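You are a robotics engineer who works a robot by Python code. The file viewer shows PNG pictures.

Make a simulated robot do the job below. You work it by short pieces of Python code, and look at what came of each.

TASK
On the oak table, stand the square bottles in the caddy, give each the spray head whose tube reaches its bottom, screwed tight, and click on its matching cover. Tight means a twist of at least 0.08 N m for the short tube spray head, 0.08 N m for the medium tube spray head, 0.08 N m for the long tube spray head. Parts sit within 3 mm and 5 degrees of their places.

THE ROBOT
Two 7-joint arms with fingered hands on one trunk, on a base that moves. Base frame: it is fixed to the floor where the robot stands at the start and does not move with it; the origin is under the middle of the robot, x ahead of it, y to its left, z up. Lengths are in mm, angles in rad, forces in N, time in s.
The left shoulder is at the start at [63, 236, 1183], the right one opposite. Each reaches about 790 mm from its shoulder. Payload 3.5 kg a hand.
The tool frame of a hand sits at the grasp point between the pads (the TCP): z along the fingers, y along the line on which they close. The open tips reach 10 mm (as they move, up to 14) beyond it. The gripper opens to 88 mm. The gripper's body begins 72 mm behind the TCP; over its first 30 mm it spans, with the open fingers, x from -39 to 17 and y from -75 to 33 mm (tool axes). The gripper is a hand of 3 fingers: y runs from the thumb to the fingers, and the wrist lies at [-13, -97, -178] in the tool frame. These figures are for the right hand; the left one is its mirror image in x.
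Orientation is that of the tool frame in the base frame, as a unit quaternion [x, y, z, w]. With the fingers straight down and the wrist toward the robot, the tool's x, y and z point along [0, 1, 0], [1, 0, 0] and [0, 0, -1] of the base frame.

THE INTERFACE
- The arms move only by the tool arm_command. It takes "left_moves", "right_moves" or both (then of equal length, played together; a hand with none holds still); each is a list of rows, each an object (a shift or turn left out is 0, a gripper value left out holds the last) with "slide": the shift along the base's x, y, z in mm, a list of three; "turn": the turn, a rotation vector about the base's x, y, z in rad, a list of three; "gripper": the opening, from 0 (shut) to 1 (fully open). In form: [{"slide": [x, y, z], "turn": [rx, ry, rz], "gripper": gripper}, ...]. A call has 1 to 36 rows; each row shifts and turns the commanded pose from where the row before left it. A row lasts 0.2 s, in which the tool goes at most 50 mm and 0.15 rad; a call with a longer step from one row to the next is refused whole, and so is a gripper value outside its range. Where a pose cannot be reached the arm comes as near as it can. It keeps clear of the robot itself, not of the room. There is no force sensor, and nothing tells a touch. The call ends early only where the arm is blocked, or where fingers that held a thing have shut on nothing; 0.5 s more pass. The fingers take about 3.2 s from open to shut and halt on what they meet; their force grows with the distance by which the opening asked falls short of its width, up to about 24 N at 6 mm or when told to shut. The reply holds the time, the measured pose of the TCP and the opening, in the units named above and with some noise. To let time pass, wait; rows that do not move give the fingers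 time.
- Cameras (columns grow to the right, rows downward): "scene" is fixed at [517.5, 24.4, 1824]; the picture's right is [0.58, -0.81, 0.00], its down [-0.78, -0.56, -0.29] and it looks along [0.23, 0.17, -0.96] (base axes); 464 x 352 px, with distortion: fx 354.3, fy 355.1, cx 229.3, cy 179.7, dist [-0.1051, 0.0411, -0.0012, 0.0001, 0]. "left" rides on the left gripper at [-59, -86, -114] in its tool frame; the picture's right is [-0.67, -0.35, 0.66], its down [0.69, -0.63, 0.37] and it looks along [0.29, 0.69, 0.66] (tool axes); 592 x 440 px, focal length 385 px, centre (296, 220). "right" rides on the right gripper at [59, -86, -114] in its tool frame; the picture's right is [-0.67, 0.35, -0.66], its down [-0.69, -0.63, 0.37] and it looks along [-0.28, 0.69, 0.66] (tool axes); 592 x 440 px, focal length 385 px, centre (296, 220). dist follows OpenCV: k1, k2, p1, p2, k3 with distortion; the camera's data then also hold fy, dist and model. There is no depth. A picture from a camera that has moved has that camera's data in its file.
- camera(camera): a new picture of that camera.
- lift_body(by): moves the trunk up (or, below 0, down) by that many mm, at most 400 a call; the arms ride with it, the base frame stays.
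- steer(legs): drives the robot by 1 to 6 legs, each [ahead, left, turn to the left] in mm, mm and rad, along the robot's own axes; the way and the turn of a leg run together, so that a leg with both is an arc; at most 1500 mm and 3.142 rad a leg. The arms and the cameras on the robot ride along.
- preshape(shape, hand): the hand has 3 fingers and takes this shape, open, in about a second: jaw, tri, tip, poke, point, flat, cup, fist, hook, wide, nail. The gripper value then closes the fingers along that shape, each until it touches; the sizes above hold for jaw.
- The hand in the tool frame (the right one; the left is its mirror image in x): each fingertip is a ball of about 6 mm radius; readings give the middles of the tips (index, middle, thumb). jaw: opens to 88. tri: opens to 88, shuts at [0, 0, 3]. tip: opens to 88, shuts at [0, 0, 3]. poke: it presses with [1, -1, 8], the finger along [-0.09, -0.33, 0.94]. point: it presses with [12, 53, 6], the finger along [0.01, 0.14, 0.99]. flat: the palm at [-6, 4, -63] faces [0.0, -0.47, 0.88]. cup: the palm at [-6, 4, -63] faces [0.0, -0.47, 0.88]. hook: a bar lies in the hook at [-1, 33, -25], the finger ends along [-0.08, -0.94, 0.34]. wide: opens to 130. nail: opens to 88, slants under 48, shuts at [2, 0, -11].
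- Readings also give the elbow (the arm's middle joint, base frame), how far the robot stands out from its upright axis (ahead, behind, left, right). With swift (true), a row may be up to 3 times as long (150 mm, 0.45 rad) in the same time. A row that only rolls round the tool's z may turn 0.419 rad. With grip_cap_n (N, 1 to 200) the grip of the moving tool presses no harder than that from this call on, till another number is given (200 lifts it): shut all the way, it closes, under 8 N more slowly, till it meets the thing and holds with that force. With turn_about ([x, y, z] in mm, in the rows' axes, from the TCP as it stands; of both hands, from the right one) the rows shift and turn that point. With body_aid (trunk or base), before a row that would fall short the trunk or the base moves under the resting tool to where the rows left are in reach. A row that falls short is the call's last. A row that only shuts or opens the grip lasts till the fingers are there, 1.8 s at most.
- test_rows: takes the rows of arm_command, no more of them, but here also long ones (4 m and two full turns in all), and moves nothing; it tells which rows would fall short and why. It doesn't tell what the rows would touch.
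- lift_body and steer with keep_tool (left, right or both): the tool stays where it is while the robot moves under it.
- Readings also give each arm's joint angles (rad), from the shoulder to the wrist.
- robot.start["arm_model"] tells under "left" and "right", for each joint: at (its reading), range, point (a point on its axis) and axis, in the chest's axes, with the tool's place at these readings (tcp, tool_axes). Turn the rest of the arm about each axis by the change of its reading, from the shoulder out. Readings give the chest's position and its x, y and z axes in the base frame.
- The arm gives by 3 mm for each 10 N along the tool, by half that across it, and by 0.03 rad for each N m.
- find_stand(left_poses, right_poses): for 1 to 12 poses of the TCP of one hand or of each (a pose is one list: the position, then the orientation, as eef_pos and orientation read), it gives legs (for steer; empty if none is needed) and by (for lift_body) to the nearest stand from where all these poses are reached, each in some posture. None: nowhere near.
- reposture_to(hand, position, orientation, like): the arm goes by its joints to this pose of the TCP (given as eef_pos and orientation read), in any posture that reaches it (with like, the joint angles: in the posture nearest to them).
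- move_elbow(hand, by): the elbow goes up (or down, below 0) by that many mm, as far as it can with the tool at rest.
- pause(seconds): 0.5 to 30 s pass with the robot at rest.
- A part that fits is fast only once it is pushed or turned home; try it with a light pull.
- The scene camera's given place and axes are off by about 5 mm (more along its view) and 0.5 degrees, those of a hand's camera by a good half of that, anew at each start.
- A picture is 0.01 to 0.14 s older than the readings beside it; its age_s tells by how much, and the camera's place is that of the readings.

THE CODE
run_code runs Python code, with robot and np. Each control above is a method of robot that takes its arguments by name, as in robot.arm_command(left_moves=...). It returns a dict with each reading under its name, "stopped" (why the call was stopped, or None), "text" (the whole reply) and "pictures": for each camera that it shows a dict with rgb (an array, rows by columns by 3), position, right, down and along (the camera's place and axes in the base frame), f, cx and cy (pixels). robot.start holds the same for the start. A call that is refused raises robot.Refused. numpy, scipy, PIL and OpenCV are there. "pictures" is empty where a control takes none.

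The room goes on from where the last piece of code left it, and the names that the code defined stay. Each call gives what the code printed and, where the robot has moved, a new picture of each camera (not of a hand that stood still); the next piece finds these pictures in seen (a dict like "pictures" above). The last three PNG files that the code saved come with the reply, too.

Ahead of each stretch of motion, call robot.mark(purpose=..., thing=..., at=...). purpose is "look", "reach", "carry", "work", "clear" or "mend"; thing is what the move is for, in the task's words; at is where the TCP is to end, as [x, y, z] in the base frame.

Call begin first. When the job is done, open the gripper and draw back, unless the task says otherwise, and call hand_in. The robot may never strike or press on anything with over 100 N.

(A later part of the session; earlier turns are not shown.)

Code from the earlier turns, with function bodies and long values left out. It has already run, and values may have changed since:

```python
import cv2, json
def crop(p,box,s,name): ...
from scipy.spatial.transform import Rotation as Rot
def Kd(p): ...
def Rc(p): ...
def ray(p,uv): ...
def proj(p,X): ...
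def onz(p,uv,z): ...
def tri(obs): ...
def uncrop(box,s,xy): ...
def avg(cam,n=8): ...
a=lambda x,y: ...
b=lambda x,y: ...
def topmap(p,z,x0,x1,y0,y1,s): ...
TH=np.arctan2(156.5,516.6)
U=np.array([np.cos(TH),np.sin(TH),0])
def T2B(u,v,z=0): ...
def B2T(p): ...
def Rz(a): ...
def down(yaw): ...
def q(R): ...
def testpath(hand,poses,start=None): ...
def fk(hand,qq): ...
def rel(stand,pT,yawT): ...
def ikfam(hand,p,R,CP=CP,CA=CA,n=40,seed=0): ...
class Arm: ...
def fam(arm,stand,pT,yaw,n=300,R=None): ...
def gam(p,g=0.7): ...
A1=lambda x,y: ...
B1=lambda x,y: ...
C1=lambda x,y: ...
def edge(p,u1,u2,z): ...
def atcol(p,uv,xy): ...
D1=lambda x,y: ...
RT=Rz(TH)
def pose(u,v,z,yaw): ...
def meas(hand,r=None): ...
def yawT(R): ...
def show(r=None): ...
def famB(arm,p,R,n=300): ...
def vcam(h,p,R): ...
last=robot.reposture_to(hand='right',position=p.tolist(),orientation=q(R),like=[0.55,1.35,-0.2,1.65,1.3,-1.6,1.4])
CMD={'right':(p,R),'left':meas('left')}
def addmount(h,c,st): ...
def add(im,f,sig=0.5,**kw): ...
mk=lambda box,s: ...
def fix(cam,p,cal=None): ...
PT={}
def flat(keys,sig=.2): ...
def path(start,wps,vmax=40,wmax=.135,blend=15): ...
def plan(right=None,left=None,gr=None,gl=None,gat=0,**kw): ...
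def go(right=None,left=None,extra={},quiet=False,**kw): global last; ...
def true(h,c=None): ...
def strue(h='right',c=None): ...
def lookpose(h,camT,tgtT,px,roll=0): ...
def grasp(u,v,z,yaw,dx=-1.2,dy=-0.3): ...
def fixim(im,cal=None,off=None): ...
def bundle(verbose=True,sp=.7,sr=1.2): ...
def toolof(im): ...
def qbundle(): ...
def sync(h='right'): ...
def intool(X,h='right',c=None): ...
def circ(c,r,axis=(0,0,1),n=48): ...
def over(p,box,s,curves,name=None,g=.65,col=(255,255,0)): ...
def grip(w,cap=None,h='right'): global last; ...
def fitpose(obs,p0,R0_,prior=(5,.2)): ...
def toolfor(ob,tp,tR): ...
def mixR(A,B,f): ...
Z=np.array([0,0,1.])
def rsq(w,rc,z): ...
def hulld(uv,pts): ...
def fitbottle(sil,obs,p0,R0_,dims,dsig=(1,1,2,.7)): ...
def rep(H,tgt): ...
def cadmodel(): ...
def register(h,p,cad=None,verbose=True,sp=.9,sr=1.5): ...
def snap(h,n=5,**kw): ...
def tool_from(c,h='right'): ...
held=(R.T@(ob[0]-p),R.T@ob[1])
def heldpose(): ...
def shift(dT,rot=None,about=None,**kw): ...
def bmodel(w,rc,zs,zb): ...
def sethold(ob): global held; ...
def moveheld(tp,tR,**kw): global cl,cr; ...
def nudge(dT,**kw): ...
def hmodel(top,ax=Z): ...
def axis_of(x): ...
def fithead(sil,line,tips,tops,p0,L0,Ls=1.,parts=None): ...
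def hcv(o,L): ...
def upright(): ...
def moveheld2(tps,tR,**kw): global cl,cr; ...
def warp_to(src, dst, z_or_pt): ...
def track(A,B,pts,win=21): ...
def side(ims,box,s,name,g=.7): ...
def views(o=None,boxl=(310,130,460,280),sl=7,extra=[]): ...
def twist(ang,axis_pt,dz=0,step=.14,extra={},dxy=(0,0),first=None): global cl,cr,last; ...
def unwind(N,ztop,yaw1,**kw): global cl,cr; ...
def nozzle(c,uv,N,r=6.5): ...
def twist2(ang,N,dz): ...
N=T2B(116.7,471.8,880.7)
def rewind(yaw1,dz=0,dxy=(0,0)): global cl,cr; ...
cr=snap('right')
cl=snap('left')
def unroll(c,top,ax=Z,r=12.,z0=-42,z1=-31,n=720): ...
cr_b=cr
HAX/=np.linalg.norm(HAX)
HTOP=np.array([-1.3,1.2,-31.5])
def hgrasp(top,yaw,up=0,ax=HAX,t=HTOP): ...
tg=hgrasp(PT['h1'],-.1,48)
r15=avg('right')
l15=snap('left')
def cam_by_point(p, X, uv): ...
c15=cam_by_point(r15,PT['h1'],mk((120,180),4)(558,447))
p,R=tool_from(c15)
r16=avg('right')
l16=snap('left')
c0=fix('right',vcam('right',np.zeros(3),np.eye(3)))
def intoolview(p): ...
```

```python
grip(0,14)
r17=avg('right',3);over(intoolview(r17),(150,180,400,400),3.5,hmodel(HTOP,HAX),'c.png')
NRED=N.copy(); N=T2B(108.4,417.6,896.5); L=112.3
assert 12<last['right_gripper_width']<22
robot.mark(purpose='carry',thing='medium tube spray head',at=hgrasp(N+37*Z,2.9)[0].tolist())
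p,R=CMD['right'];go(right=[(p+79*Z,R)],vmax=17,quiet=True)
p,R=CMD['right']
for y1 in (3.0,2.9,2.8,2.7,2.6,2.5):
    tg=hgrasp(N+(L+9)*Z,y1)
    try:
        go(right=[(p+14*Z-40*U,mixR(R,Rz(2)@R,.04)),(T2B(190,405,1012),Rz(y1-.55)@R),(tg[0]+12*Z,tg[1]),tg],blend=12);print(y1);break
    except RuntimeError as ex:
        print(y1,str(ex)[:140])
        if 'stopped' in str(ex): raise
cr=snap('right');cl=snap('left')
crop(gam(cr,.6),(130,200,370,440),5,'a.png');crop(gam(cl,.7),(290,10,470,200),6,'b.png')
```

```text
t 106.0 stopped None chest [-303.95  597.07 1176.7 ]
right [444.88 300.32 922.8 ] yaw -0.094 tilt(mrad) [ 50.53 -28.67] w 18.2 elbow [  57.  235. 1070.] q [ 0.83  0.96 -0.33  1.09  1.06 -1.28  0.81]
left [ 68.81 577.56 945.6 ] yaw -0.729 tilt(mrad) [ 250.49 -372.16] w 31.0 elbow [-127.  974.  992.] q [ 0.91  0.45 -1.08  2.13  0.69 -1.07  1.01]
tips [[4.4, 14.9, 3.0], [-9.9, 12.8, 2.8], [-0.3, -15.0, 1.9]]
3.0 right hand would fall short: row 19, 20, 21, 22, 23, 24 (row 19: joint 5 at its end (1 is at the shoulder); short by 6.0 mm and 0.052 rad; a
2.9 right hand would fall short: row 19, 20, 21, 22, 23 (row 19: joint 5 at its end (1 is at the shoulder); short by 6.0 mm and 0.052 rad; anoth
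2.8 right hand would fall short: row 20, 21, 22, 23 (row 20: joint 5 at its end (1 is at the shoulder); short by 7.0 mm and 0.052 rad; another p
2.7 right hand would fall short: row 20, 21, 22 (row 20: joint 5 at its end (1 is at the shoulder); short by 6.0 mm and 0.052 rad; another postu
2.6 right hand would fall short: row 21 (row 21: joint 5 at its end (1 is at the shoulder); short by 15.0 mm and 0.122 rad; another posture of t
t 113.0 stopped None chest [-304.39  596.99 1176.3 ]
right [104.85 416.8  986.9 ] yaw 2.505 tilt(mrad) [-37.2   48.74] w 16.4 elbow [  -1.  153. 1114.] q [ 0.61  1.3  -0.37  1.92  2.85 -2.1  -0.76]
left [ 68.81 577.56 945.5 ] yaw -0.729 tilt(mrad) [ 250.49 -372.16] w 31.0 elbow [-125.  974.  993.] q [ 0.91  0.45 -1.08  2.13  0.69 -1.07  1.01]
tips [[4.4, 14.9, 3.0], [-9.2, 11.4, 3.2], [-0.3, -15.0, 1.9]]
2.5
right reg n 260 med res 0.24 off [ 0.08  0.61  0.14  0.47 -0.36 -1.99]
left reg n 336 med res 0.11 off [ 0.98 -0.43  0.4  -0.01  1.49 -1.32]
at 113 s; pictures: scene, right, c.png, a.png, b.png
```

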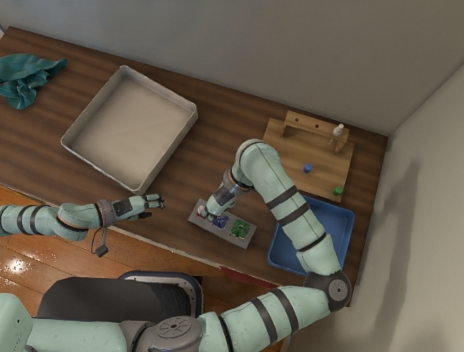

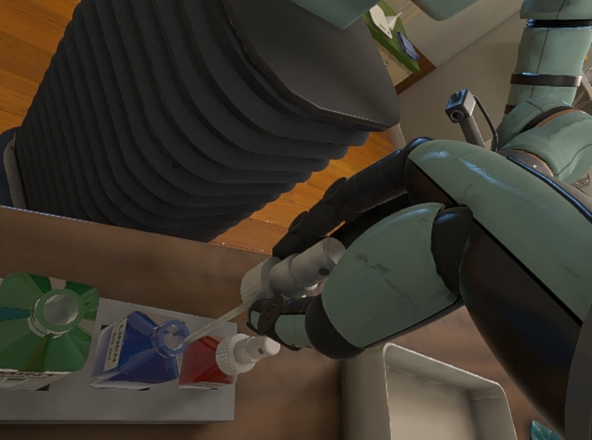

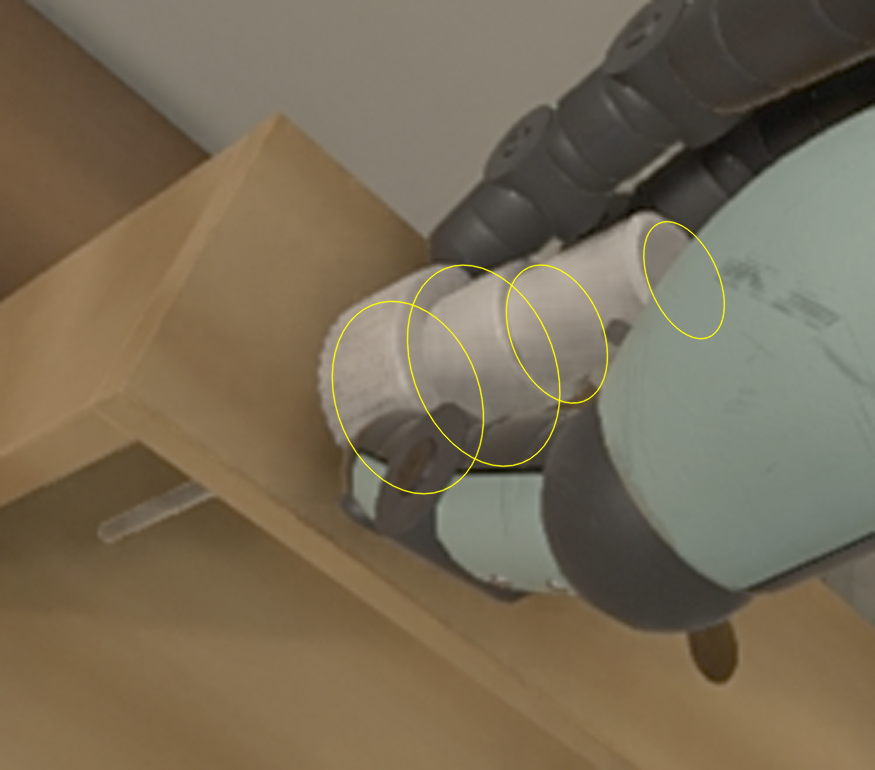

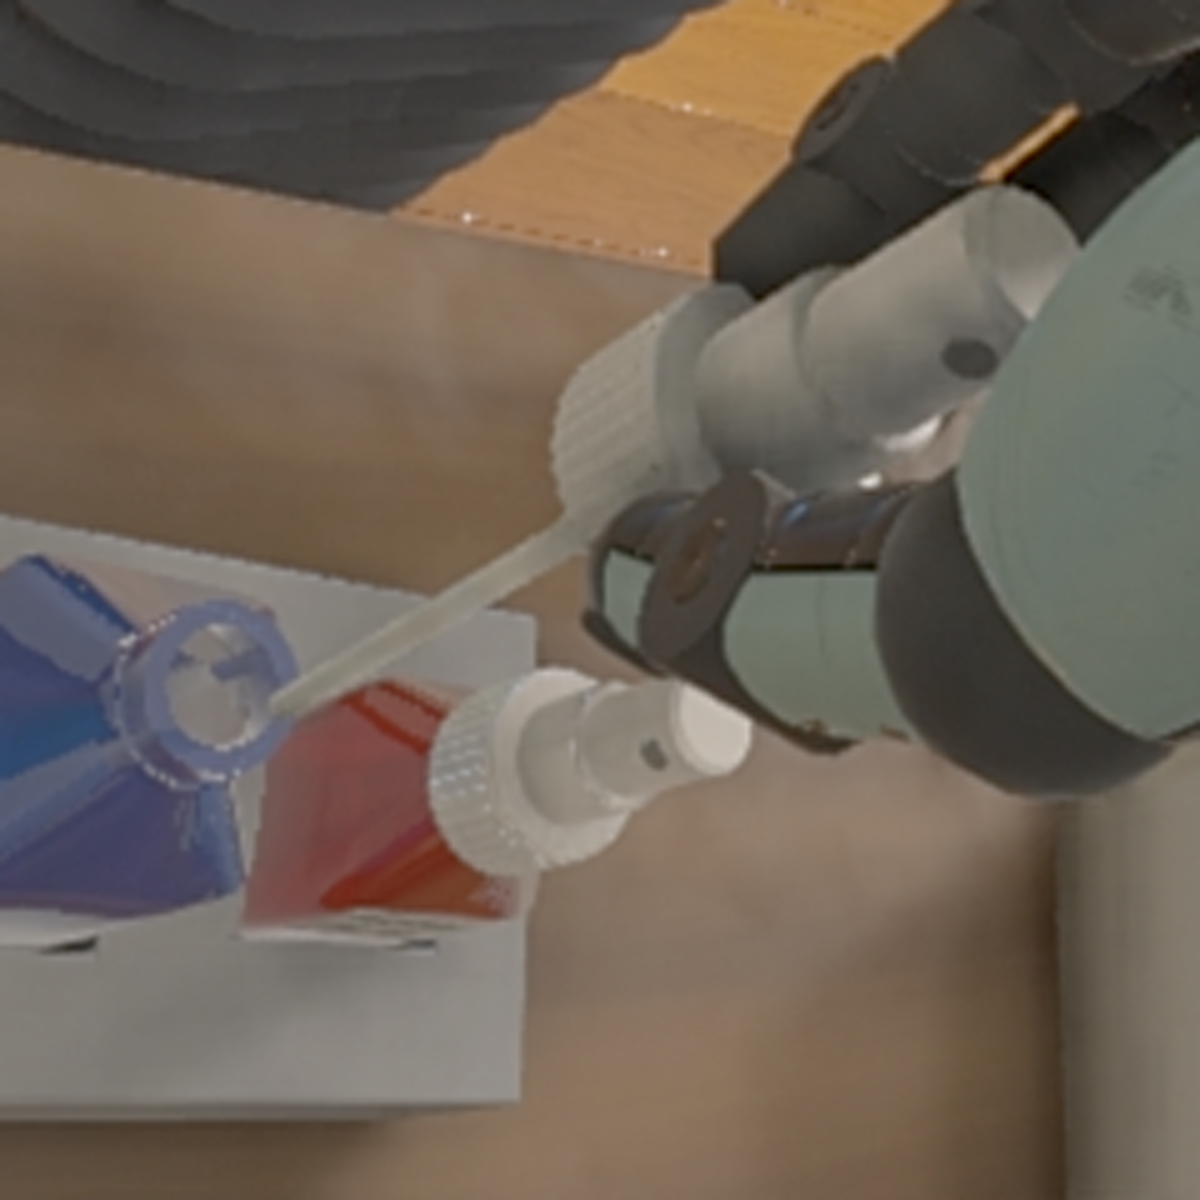

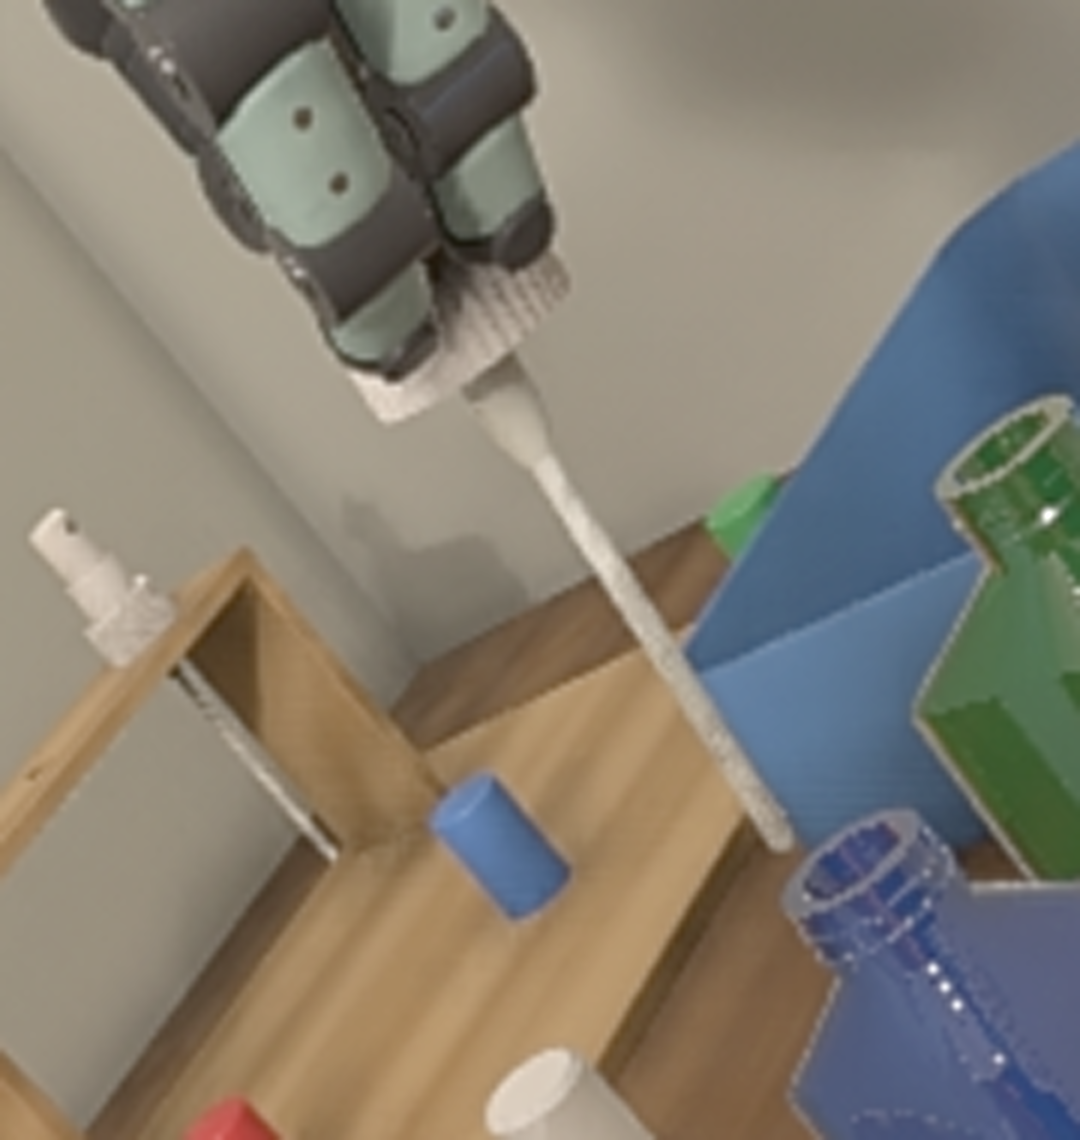

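```python
fa=mk((130,200),5);fb=mk((290,10),6)
RTOP,res=tri([(cr,fa(711,728)),(l15,mk((350,130),6)(170,371))]);print('red top',B2T(RTOP),res,'nozzle',nozzle(cr,fa(655,754),RTOP))
ob=fithead([(cr,'btn',[fa(*x) for x in [(1000,183),(1055,212),(900,230)]]),(cr,'col',[fa(*x) for x in [(725,283),(640,325),(575,375),(552,445)]]),
 (cl,'col',[fb(*x) for x in [(358,390),(388,425),(480,372),(570,288),(558,258)]])],
 [(cr,[fa(540,553),fa(420,628)]),(cl,[fb(560,490),fb(680,680),fb(495,385)])],[(cr,fa(281,708)),(cl,fb(783,845))],[],N+(L+9)*Z,L)
print('neck',B2T(tri([(cr,fa(220,690)),(cl,fb(851,864))])[0]),B2T(N))
sethold(ob);print(held[0],held[1][:,2]);cr_red=cr
print('nozzle blue',nozzle(cr,fa(970,358),ob[0]-4.5*ob[1][:,2]))
```

```text
red top [117.45 471.27 913.35] [0.3, 0.3] nozzle (-1.19, 910.0)
top [ 102.71  416.01 1015.84] collar bottom [106.5  417.58 973.04] tip [112.67 420.15 903.38] tilt [-88.62 -36.89] L 112.98044529441687 sd [0.18 0.19 0.13] [2.09 2.99] 
res [ 0.   0.5  0.9 -0.4 -0.   0.1  0.7  1.   0.6 -0.4 -0.5 -0.4  0.4 -0.1  0.5  0.1  0.5  0.3  0.5 -0.1 -0. ]
neck [109.01 417.   895.92] [108.4 417.6 896.5]
[  1.86   3.53 -29.  ] [ 0.06  0.11 -0.99]
nozzle blue (-0.47, 1010.7)
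at 113 s; pictures: none, as the robot has not moved
```

```python
N=T2B(108.6,417.4,896.4);L=ob[2]
def tryyaw(tps,dys=(0,-.05,-.1,-.15,-.2,-.3),**kw):
    for dy in dys:
        try: moveheld2(tps,Rz(dy)@upright(),**kw);print('dy',dy);return
        except RuntimeError as ex:
            print(str(ex)[:120])
            if 'stopped' in str(ex): raise
    raise RuntimeError('no way')
tryyaw([N+(L+2)*Z,N+(43+22)*Z],vmax=11,blend=2,wmax=.06)
e=rep(43,N);o=heldpose();show()
over(cr,(130,200,370,400),5,hcv(o,L),'a.png');over(cl,(330,50,480,210),7,hcv(o,L),'b.png');
```

```text
right reg n 188 med res 0.29 off [ 0.57  1.68 -0.39  0.43 -0.83 -1.24]
left reg n 335 med res 0.12 off [ 0.99 -0.42  0.44  0.05  1.48 -1.14]
dy 0
low end off [ 0.11  2.02 23.07] yaw -0.292 up [-32.01  -9.2 ]
t 115.1 stopped None chest [-304.51  596.93 1176.7 ]
right [107.27 418.58 932.5 ] yaw 2.500 tilt(mrad) [-93.45  21.81] w 16.4 elbow [   7.  162. 1120.] q [ 0.68  1.31 -0.63  1.84  2.74 -1.94 -0.96]
left [ 68.71 577.59 945.6 ] yaw -0.729 tilt(mrad) [ 250.49 -372.16] w 31.0 elbow [-126.  976.  991.] q [ 0.91  0.45 -1.08  2.13  0.69 -1.07  1.01]
tips [[4.4, 14.9, 3.0], [-9.2, 11.4, 3.2], [-0.3, -15.0, 1.9]]
at 115 s; pictures: scene, right, a.png, b.png
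```

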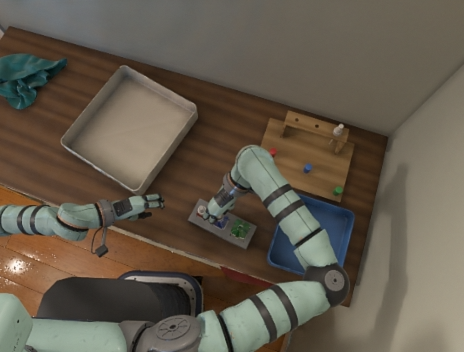

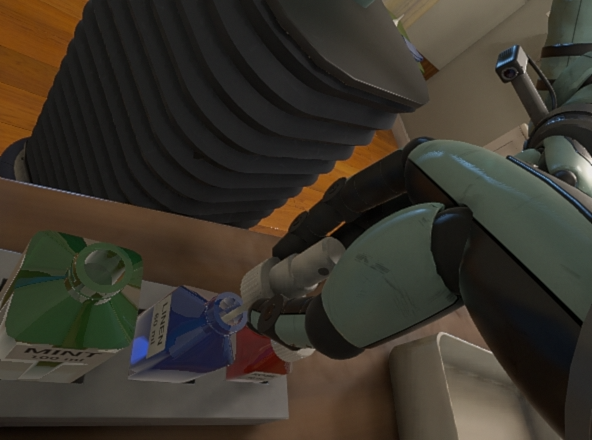

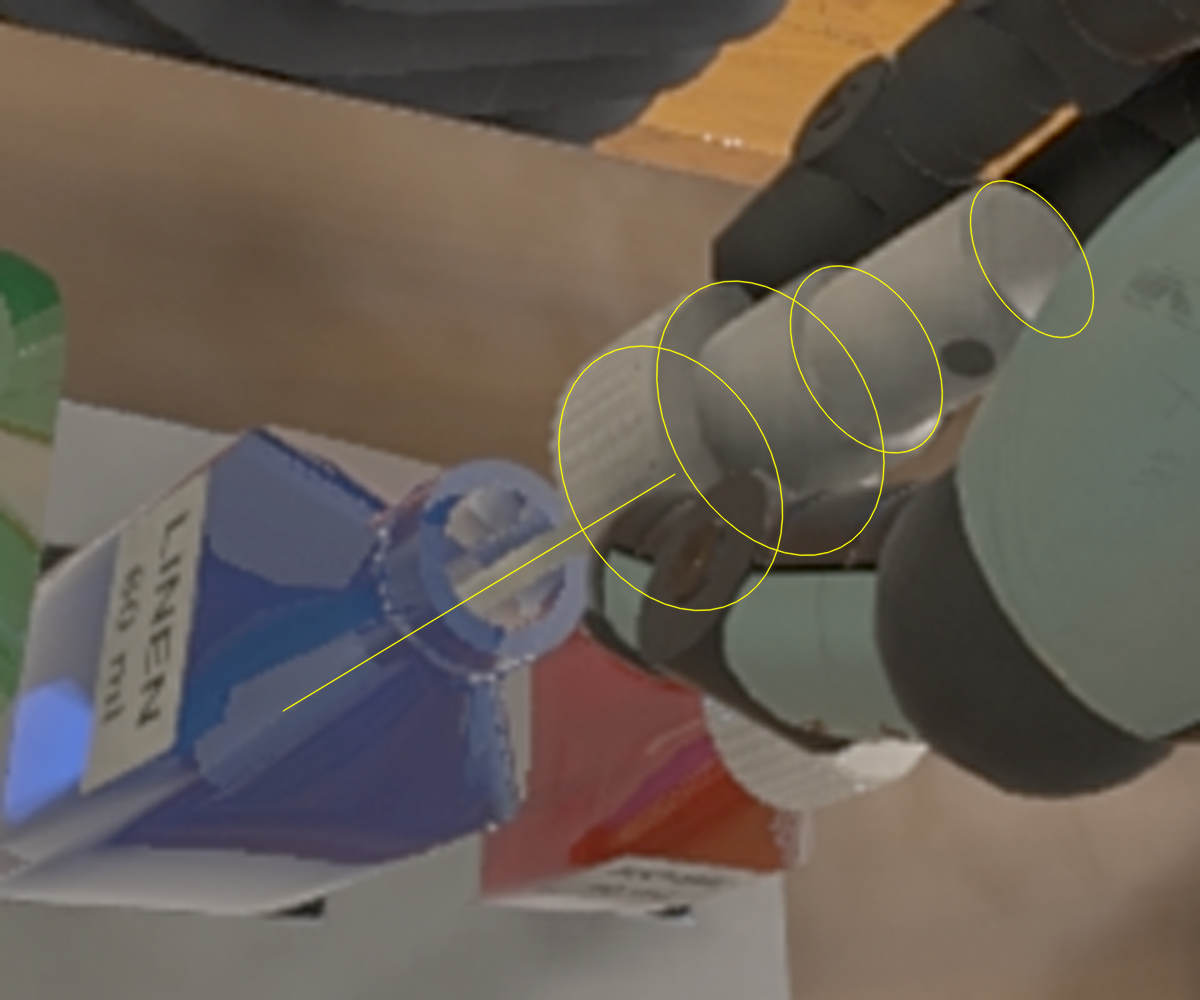

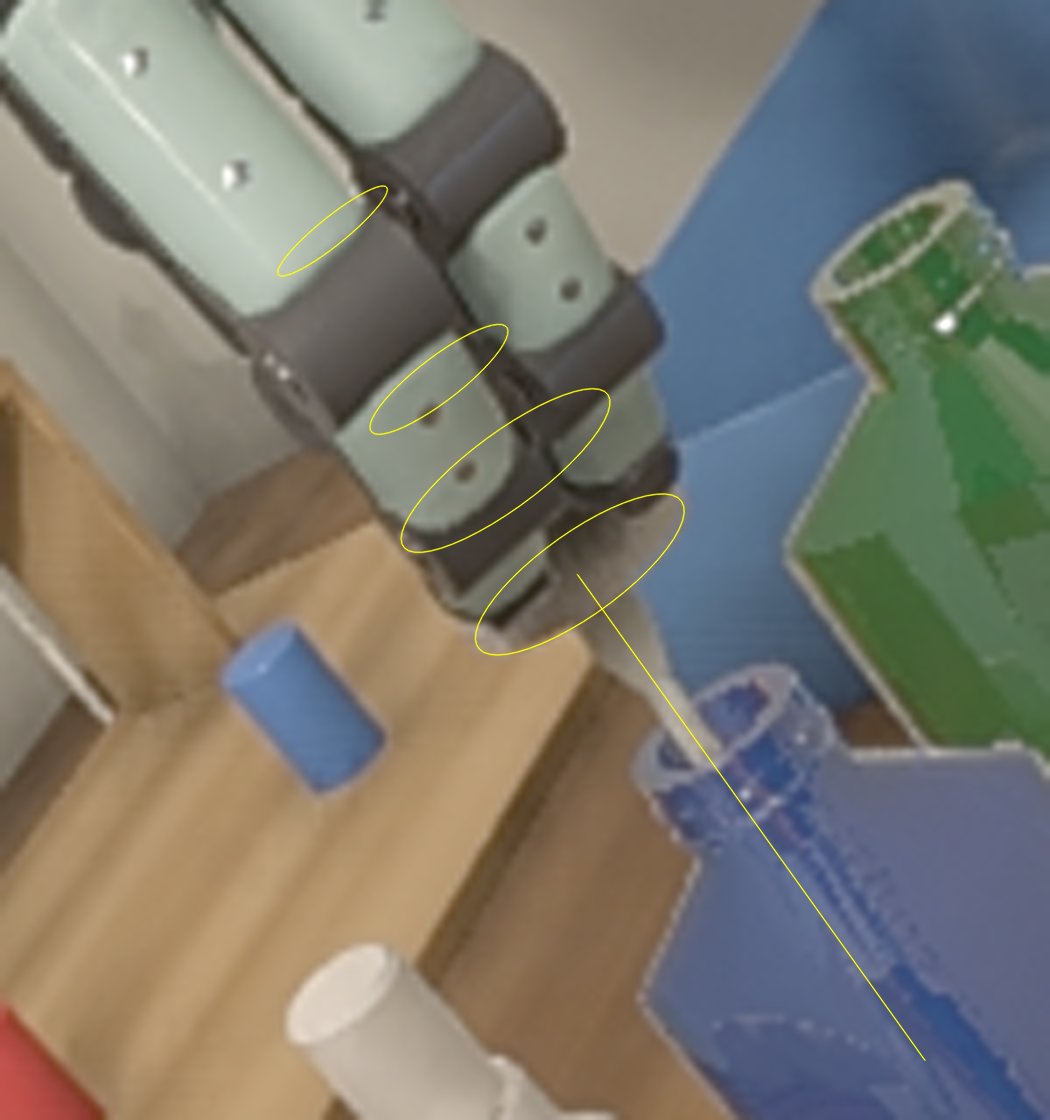

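```python
print(last['text'][-300:])
tryyaw([N+(43+16)*Z,N+(43+2.5)*Z],vmax=7,blend=1,wmax=.04)
e=rep(43,N);o=heldpose();show()
over(cr,(150,200,370,400),5,hcv(o,L)[:4]+[circ(N,9)],'a.png');over(cl,(350,70,490,210),7,hcv(o,L)[:4]+[circ(N,9)],'b.png');
```

```text
about the tool's z of: [1.571, -0.349]
trunk travel left (down, up): [-252.0, 203.0]
robot x, y, heading: [192.8, 202.0, 0.586]
stands out: [491.0, 262.0, 371.0, 581.0]
chest position: [199.0, 202.0, 1176.7]
chest axes: [[0.8263, 0.5519, -0.1124], [-0.5554, 0.8316, 0.0012], [0.0942, 0.0614, 0.9937]]
right reg n 203 med res 0.22 off [ 1.63  1.42  0.84  0.4  -0.04 -0.14]
left reg n 336 med res 0.11 off [ 0.96 -0.44  0.38  0.12  1.54 -1.16]
dy 0
low end off [ 0.14 -0.31  2.69] yaw -0.291 up [-5.53 -2.75]
t 116.3 stopped None chest [-304.48  597.02 1176.7 ]
right [108.97 416.29 913.8 ] yaw 2.501 tilt(mrad) [-119.27   17.29] w 16.2 elbow [   8.  166. 1109.] q [ 0.67  1.27 -0.66  1.8   2.72 -1.96 -0.98]
left [ 68.71 577.59 945.6 ] yaw -0.729 tilt(mrad) [ 250.49 -372.16] w 31.0 elbow [-126.  976.  991.] q [ 0.91  0.45 -1.08  2.13  0.69 -1.07  1.01]
tips [[6.0, 13.7, 3.0], [-9.0, 12.2, 3.1], [-1.0, -15.9, 2.9]]
at 116 s; pictures: scene, right, a.png, b.png
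```

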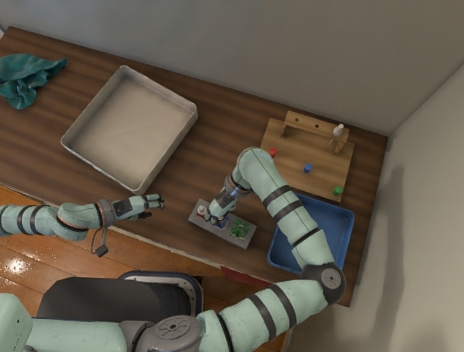

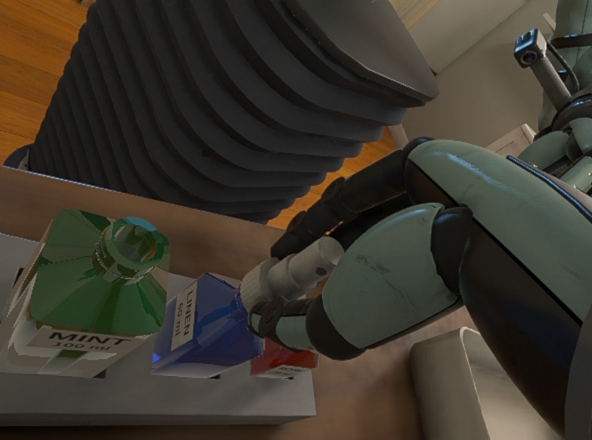

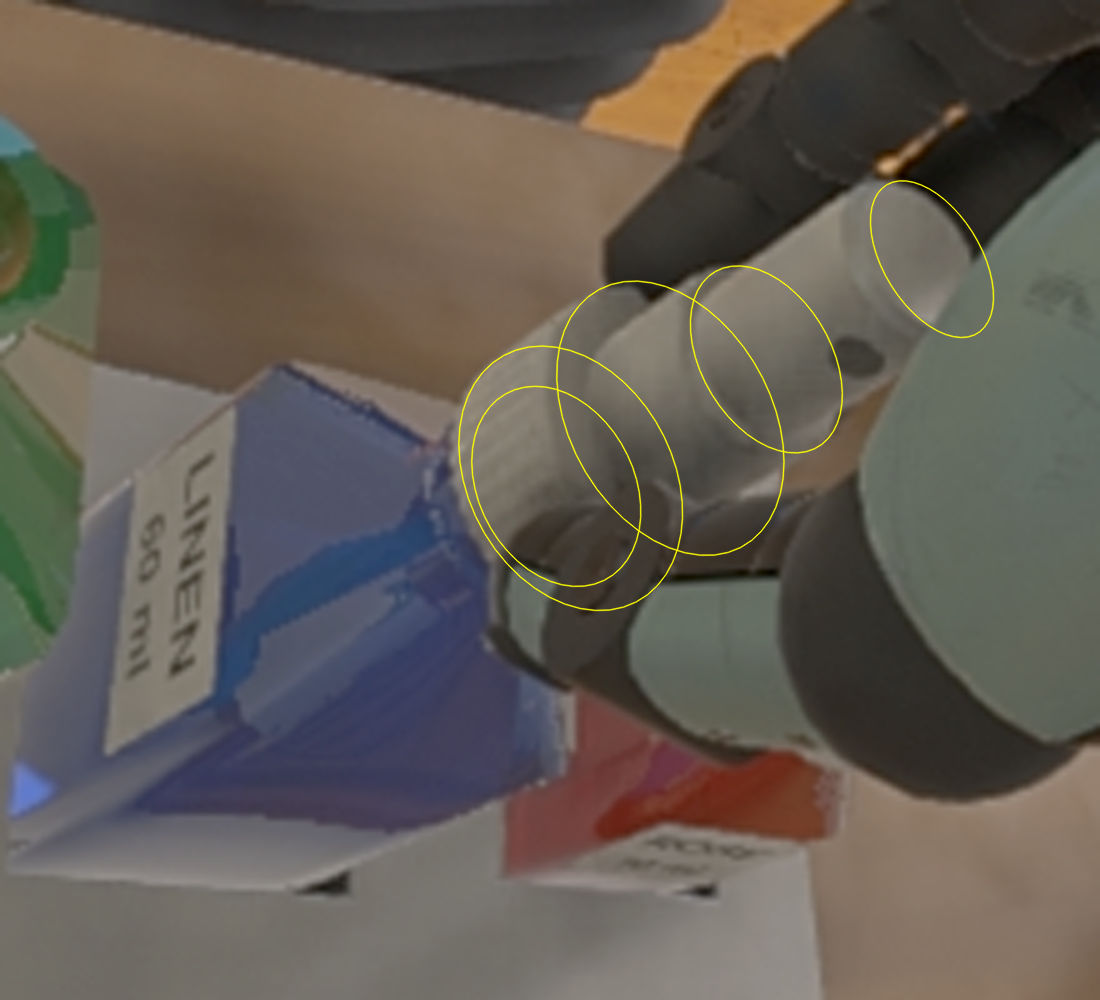

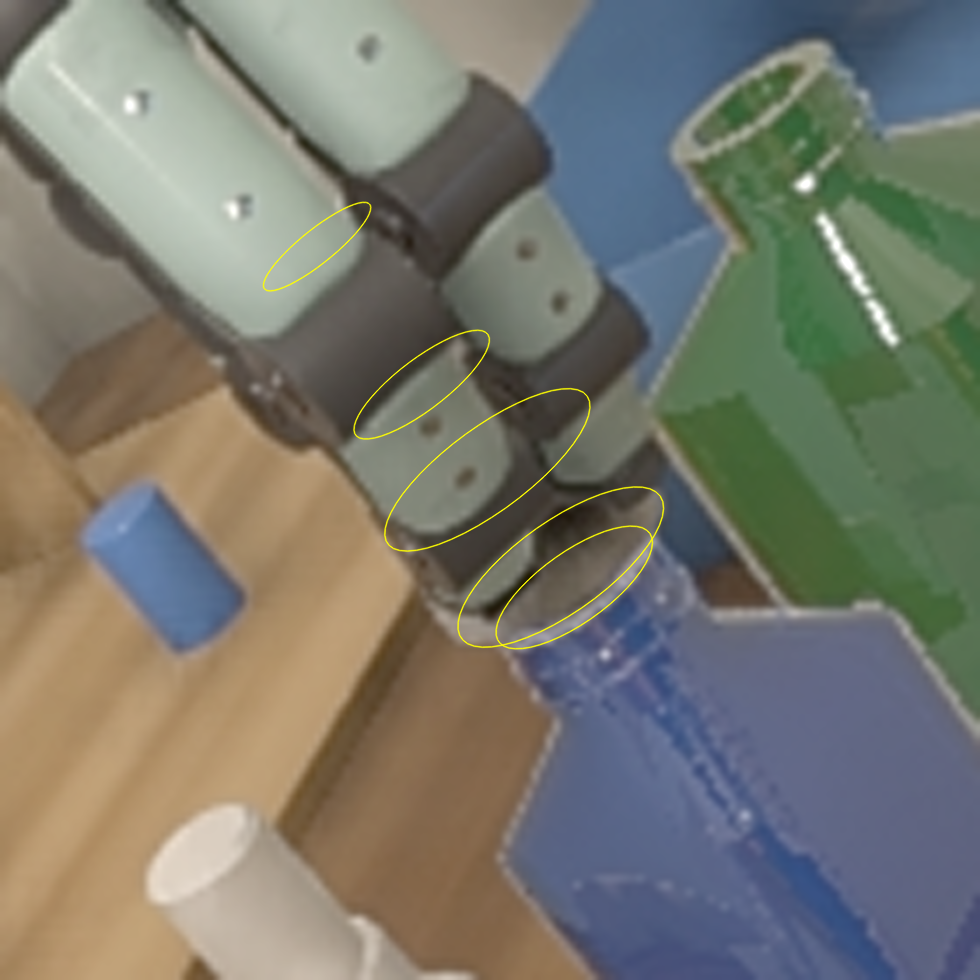

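```python
print([l for l in last['text'].split('\n') if "tool's z" in l])
fa=mk((150,200),5);fb=mk((350,70),7)
ob=fithead([(cr,'btn',[fa(*x) for x in [(885,176),(940,207),(972,258),(790,225)]]),(cr,'col',[fa(*x) for x in [(615,286),(540,327),(475,380),(449,455),(475,540)]]),
 (cl,'col',[fb(*x) for x in [(425,595),(470,643),(657,500),(580,600)]])],[],[],[(cr,fa(914,254))],o[0],L)
sethold(ob);print(held[0],held[1][:,2])
o=heldpose(); Rn=mixR(o[1],upright(),.7)
moveheld2([N+1*Z+43*Rn[:,2],N-8.5*Z+43*Rn[:,2]],Rn,vmax=3.5,wmax=.03,blend=0)
e=rep(43,N);o=heldpose();show()
views((N+(43-6.2)*Z,np.eye(3)),(350,70,490,210))
```

```text
["right joints allow a turn about the tool's z of: [2.967, -3.142]"]
top [108.36 414.84 942.39] collar bottom [109.64 416.52 899.44] tip [111.71 419.26 829.54] tilt [-29.67 -39.18] L 112.98044529441687 sd [0.21 0.21 0.16] [5.11 6.57] 
res [ 0.2  0.3  0.5  0.5  0.1 -0.  -0.1  0.2  0.1 -0.2  0.2 -0.4  0.1  0.2 -0.8]
[  3.68   2.4  -29.31] [ 0.11  0.11 -0.99]
right reg n 206 med res 0.18 off [ 1.67  1.58  1.13  1.29 -0.57  0.1 ]
left reg n 336 med res 0.11 off [ 0.84 -0.46  0.44 -0.24  1.72 -1.3 ]
low end off [-0.26  0.39 -6.66] yaw -0.296 up [ -7.81 -13.98]
t 117.8 stopped None chest [-304.62  597.27 1176.8 ]
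right [109.15 417.9  904.1 ] yaw 2.498 tilt(mrad) [-143.18   -5.26] w 16.6 elbow [  12.  169. 1100.] q [ 0.68  1.25 -0.69  1.77  2.71 -1.97 -0.96]
left [ 68.64 577.71 945.5 ] yaw -0.729 tilt(mrad) [ 250.49 -372.16] w 31.0 elbow [-126.  976.  991.] q [ 0.91  0.45 -1.08  2.13  0.69 -1.07  1.01]
tips [[5.0, 13.4, 3.0], [-9.0, 12.2, 3.1], [0.0, -14.8, 2.9]]
at 118 s; pictures: scene, right, a.png, b.png
```

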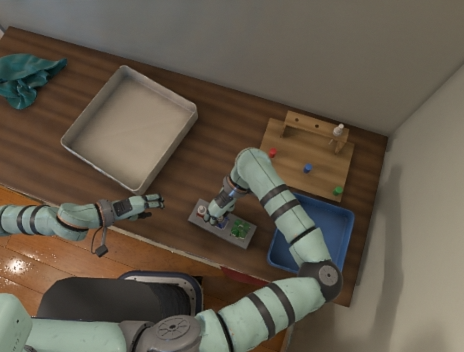

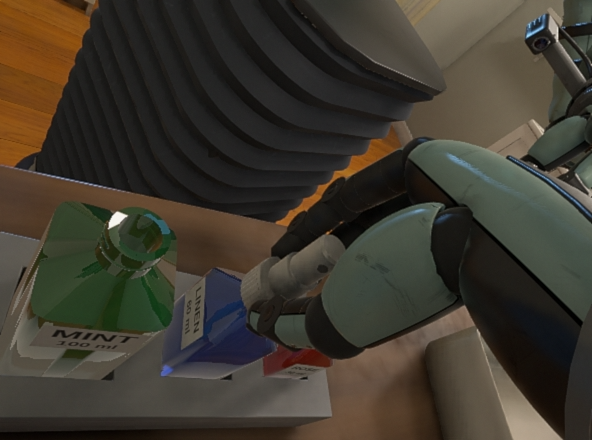

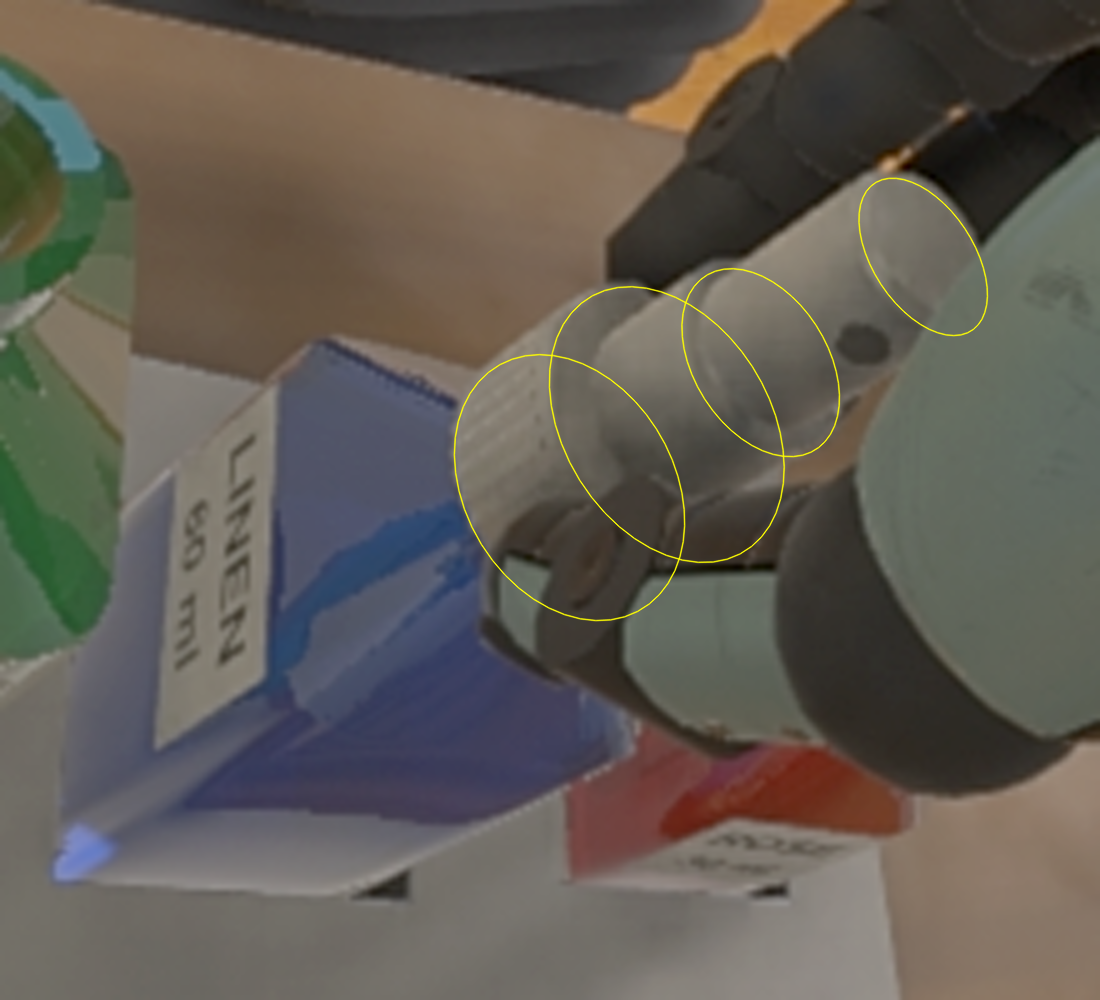

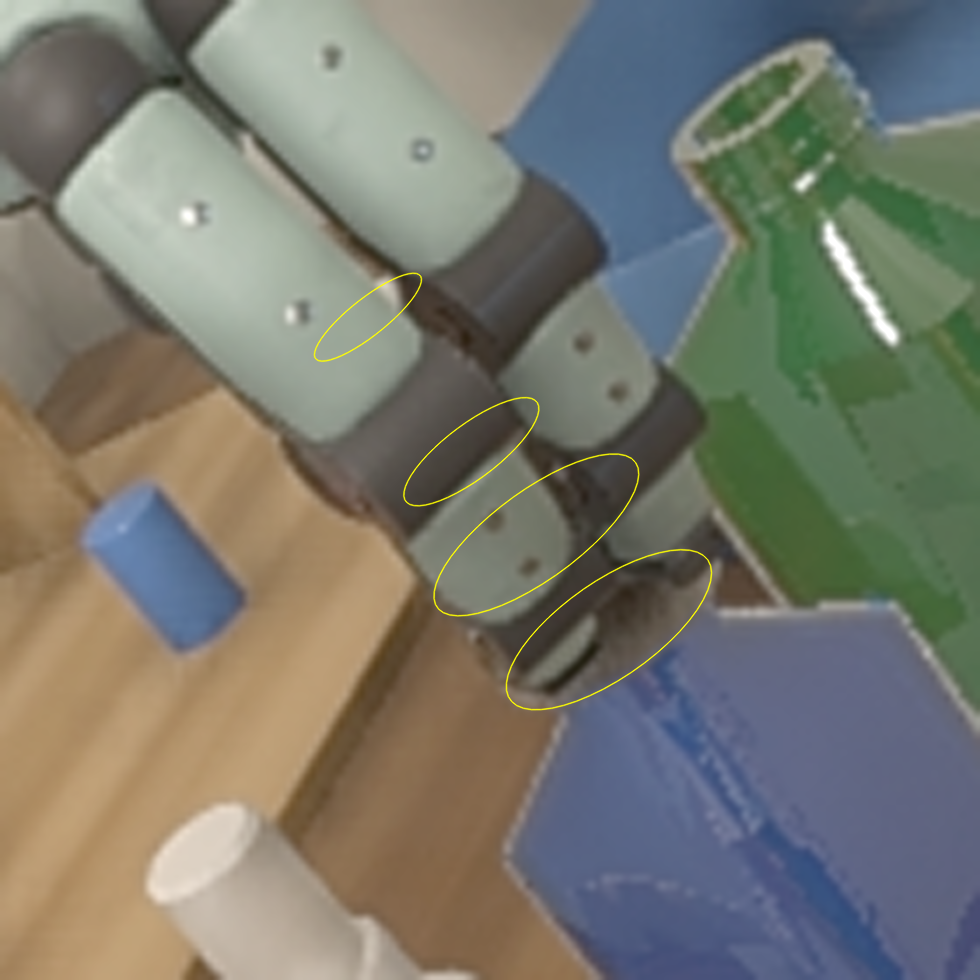

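```python
sethold((N+(43-6.2)*Z+np.array([0,0,.2]),np.eye(3)))
def stroke(ymin=0.,dzr=.3,**kw):
    y0=yawT(tool_from(cr)[1]); o=heldpose(); piv=o[0]-36*o[1][:,2]; d=RT.T@(N-piv)
    for y in np.arange(ymin,y0-.2,.1):
        try: twist(y-y0,piv,dz=dzr*(y-y0),dxy=.7*d[:2],**kw);print('turned',y-y0);rep(43,N);return
        except RuntimeError as ex: pass
robot.mark(purpose='work',thing='medium tube spray head',at=tool_from(cr)[0].tolist())
print('nozzle start',nozzle(cr,fa(863,345),N));cr_a=cr
stroke(0.15)
views(None,(350,70,490,210));side([cr_a['rgb'],cr['rgb']],(230,210,370,370),5,'c.png')
```

```text
nozzle start (-0.62, 928.7)
t 121.7 stopped None chest [-305.83  596.7  1175.4 ]
right [109.59 416.94 901.9 ] yaw 0.347 tilt(mrad) [ 66.89 126.08] w 16.4 elbow [-116.   93. 1111.] q [-0.14  1.38 -0.17  2.51  0.83 -1.13  1.42]
left [ 68.49 577.55 945.7 ] yaw -0.731 tilt(mrad) [ 250.29 -372.56] w 31.0 elbow [-124.  976.  992.] q [ 0.91  0.45 -1.08  2.13  0.69 -1.07  1.01]
tips [[5.5, 14.6, 3.2], [-9.7, 11.3, 2.5], [-0.3, -15.7, 1.5]]
right reg n 265 med res 0.25 off [ 0.03  0.28  1.23  1.37 -3.04 -2.15]
left reg n 336 med res 0.11 off [ 0.99 -0.41  0.43  0.18  1.6  -1.04]
tool [110.81 416.42 902.83] wanted [109.87 417.4  902.48]
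turned -2.1467857402529718
low end off [ 0.88 -0.93 -6.29] yaw -2.442 up [ 4.58 -3.9 ]
at 122 s; pictures: scene, right, a.png, b.png, c.png
```

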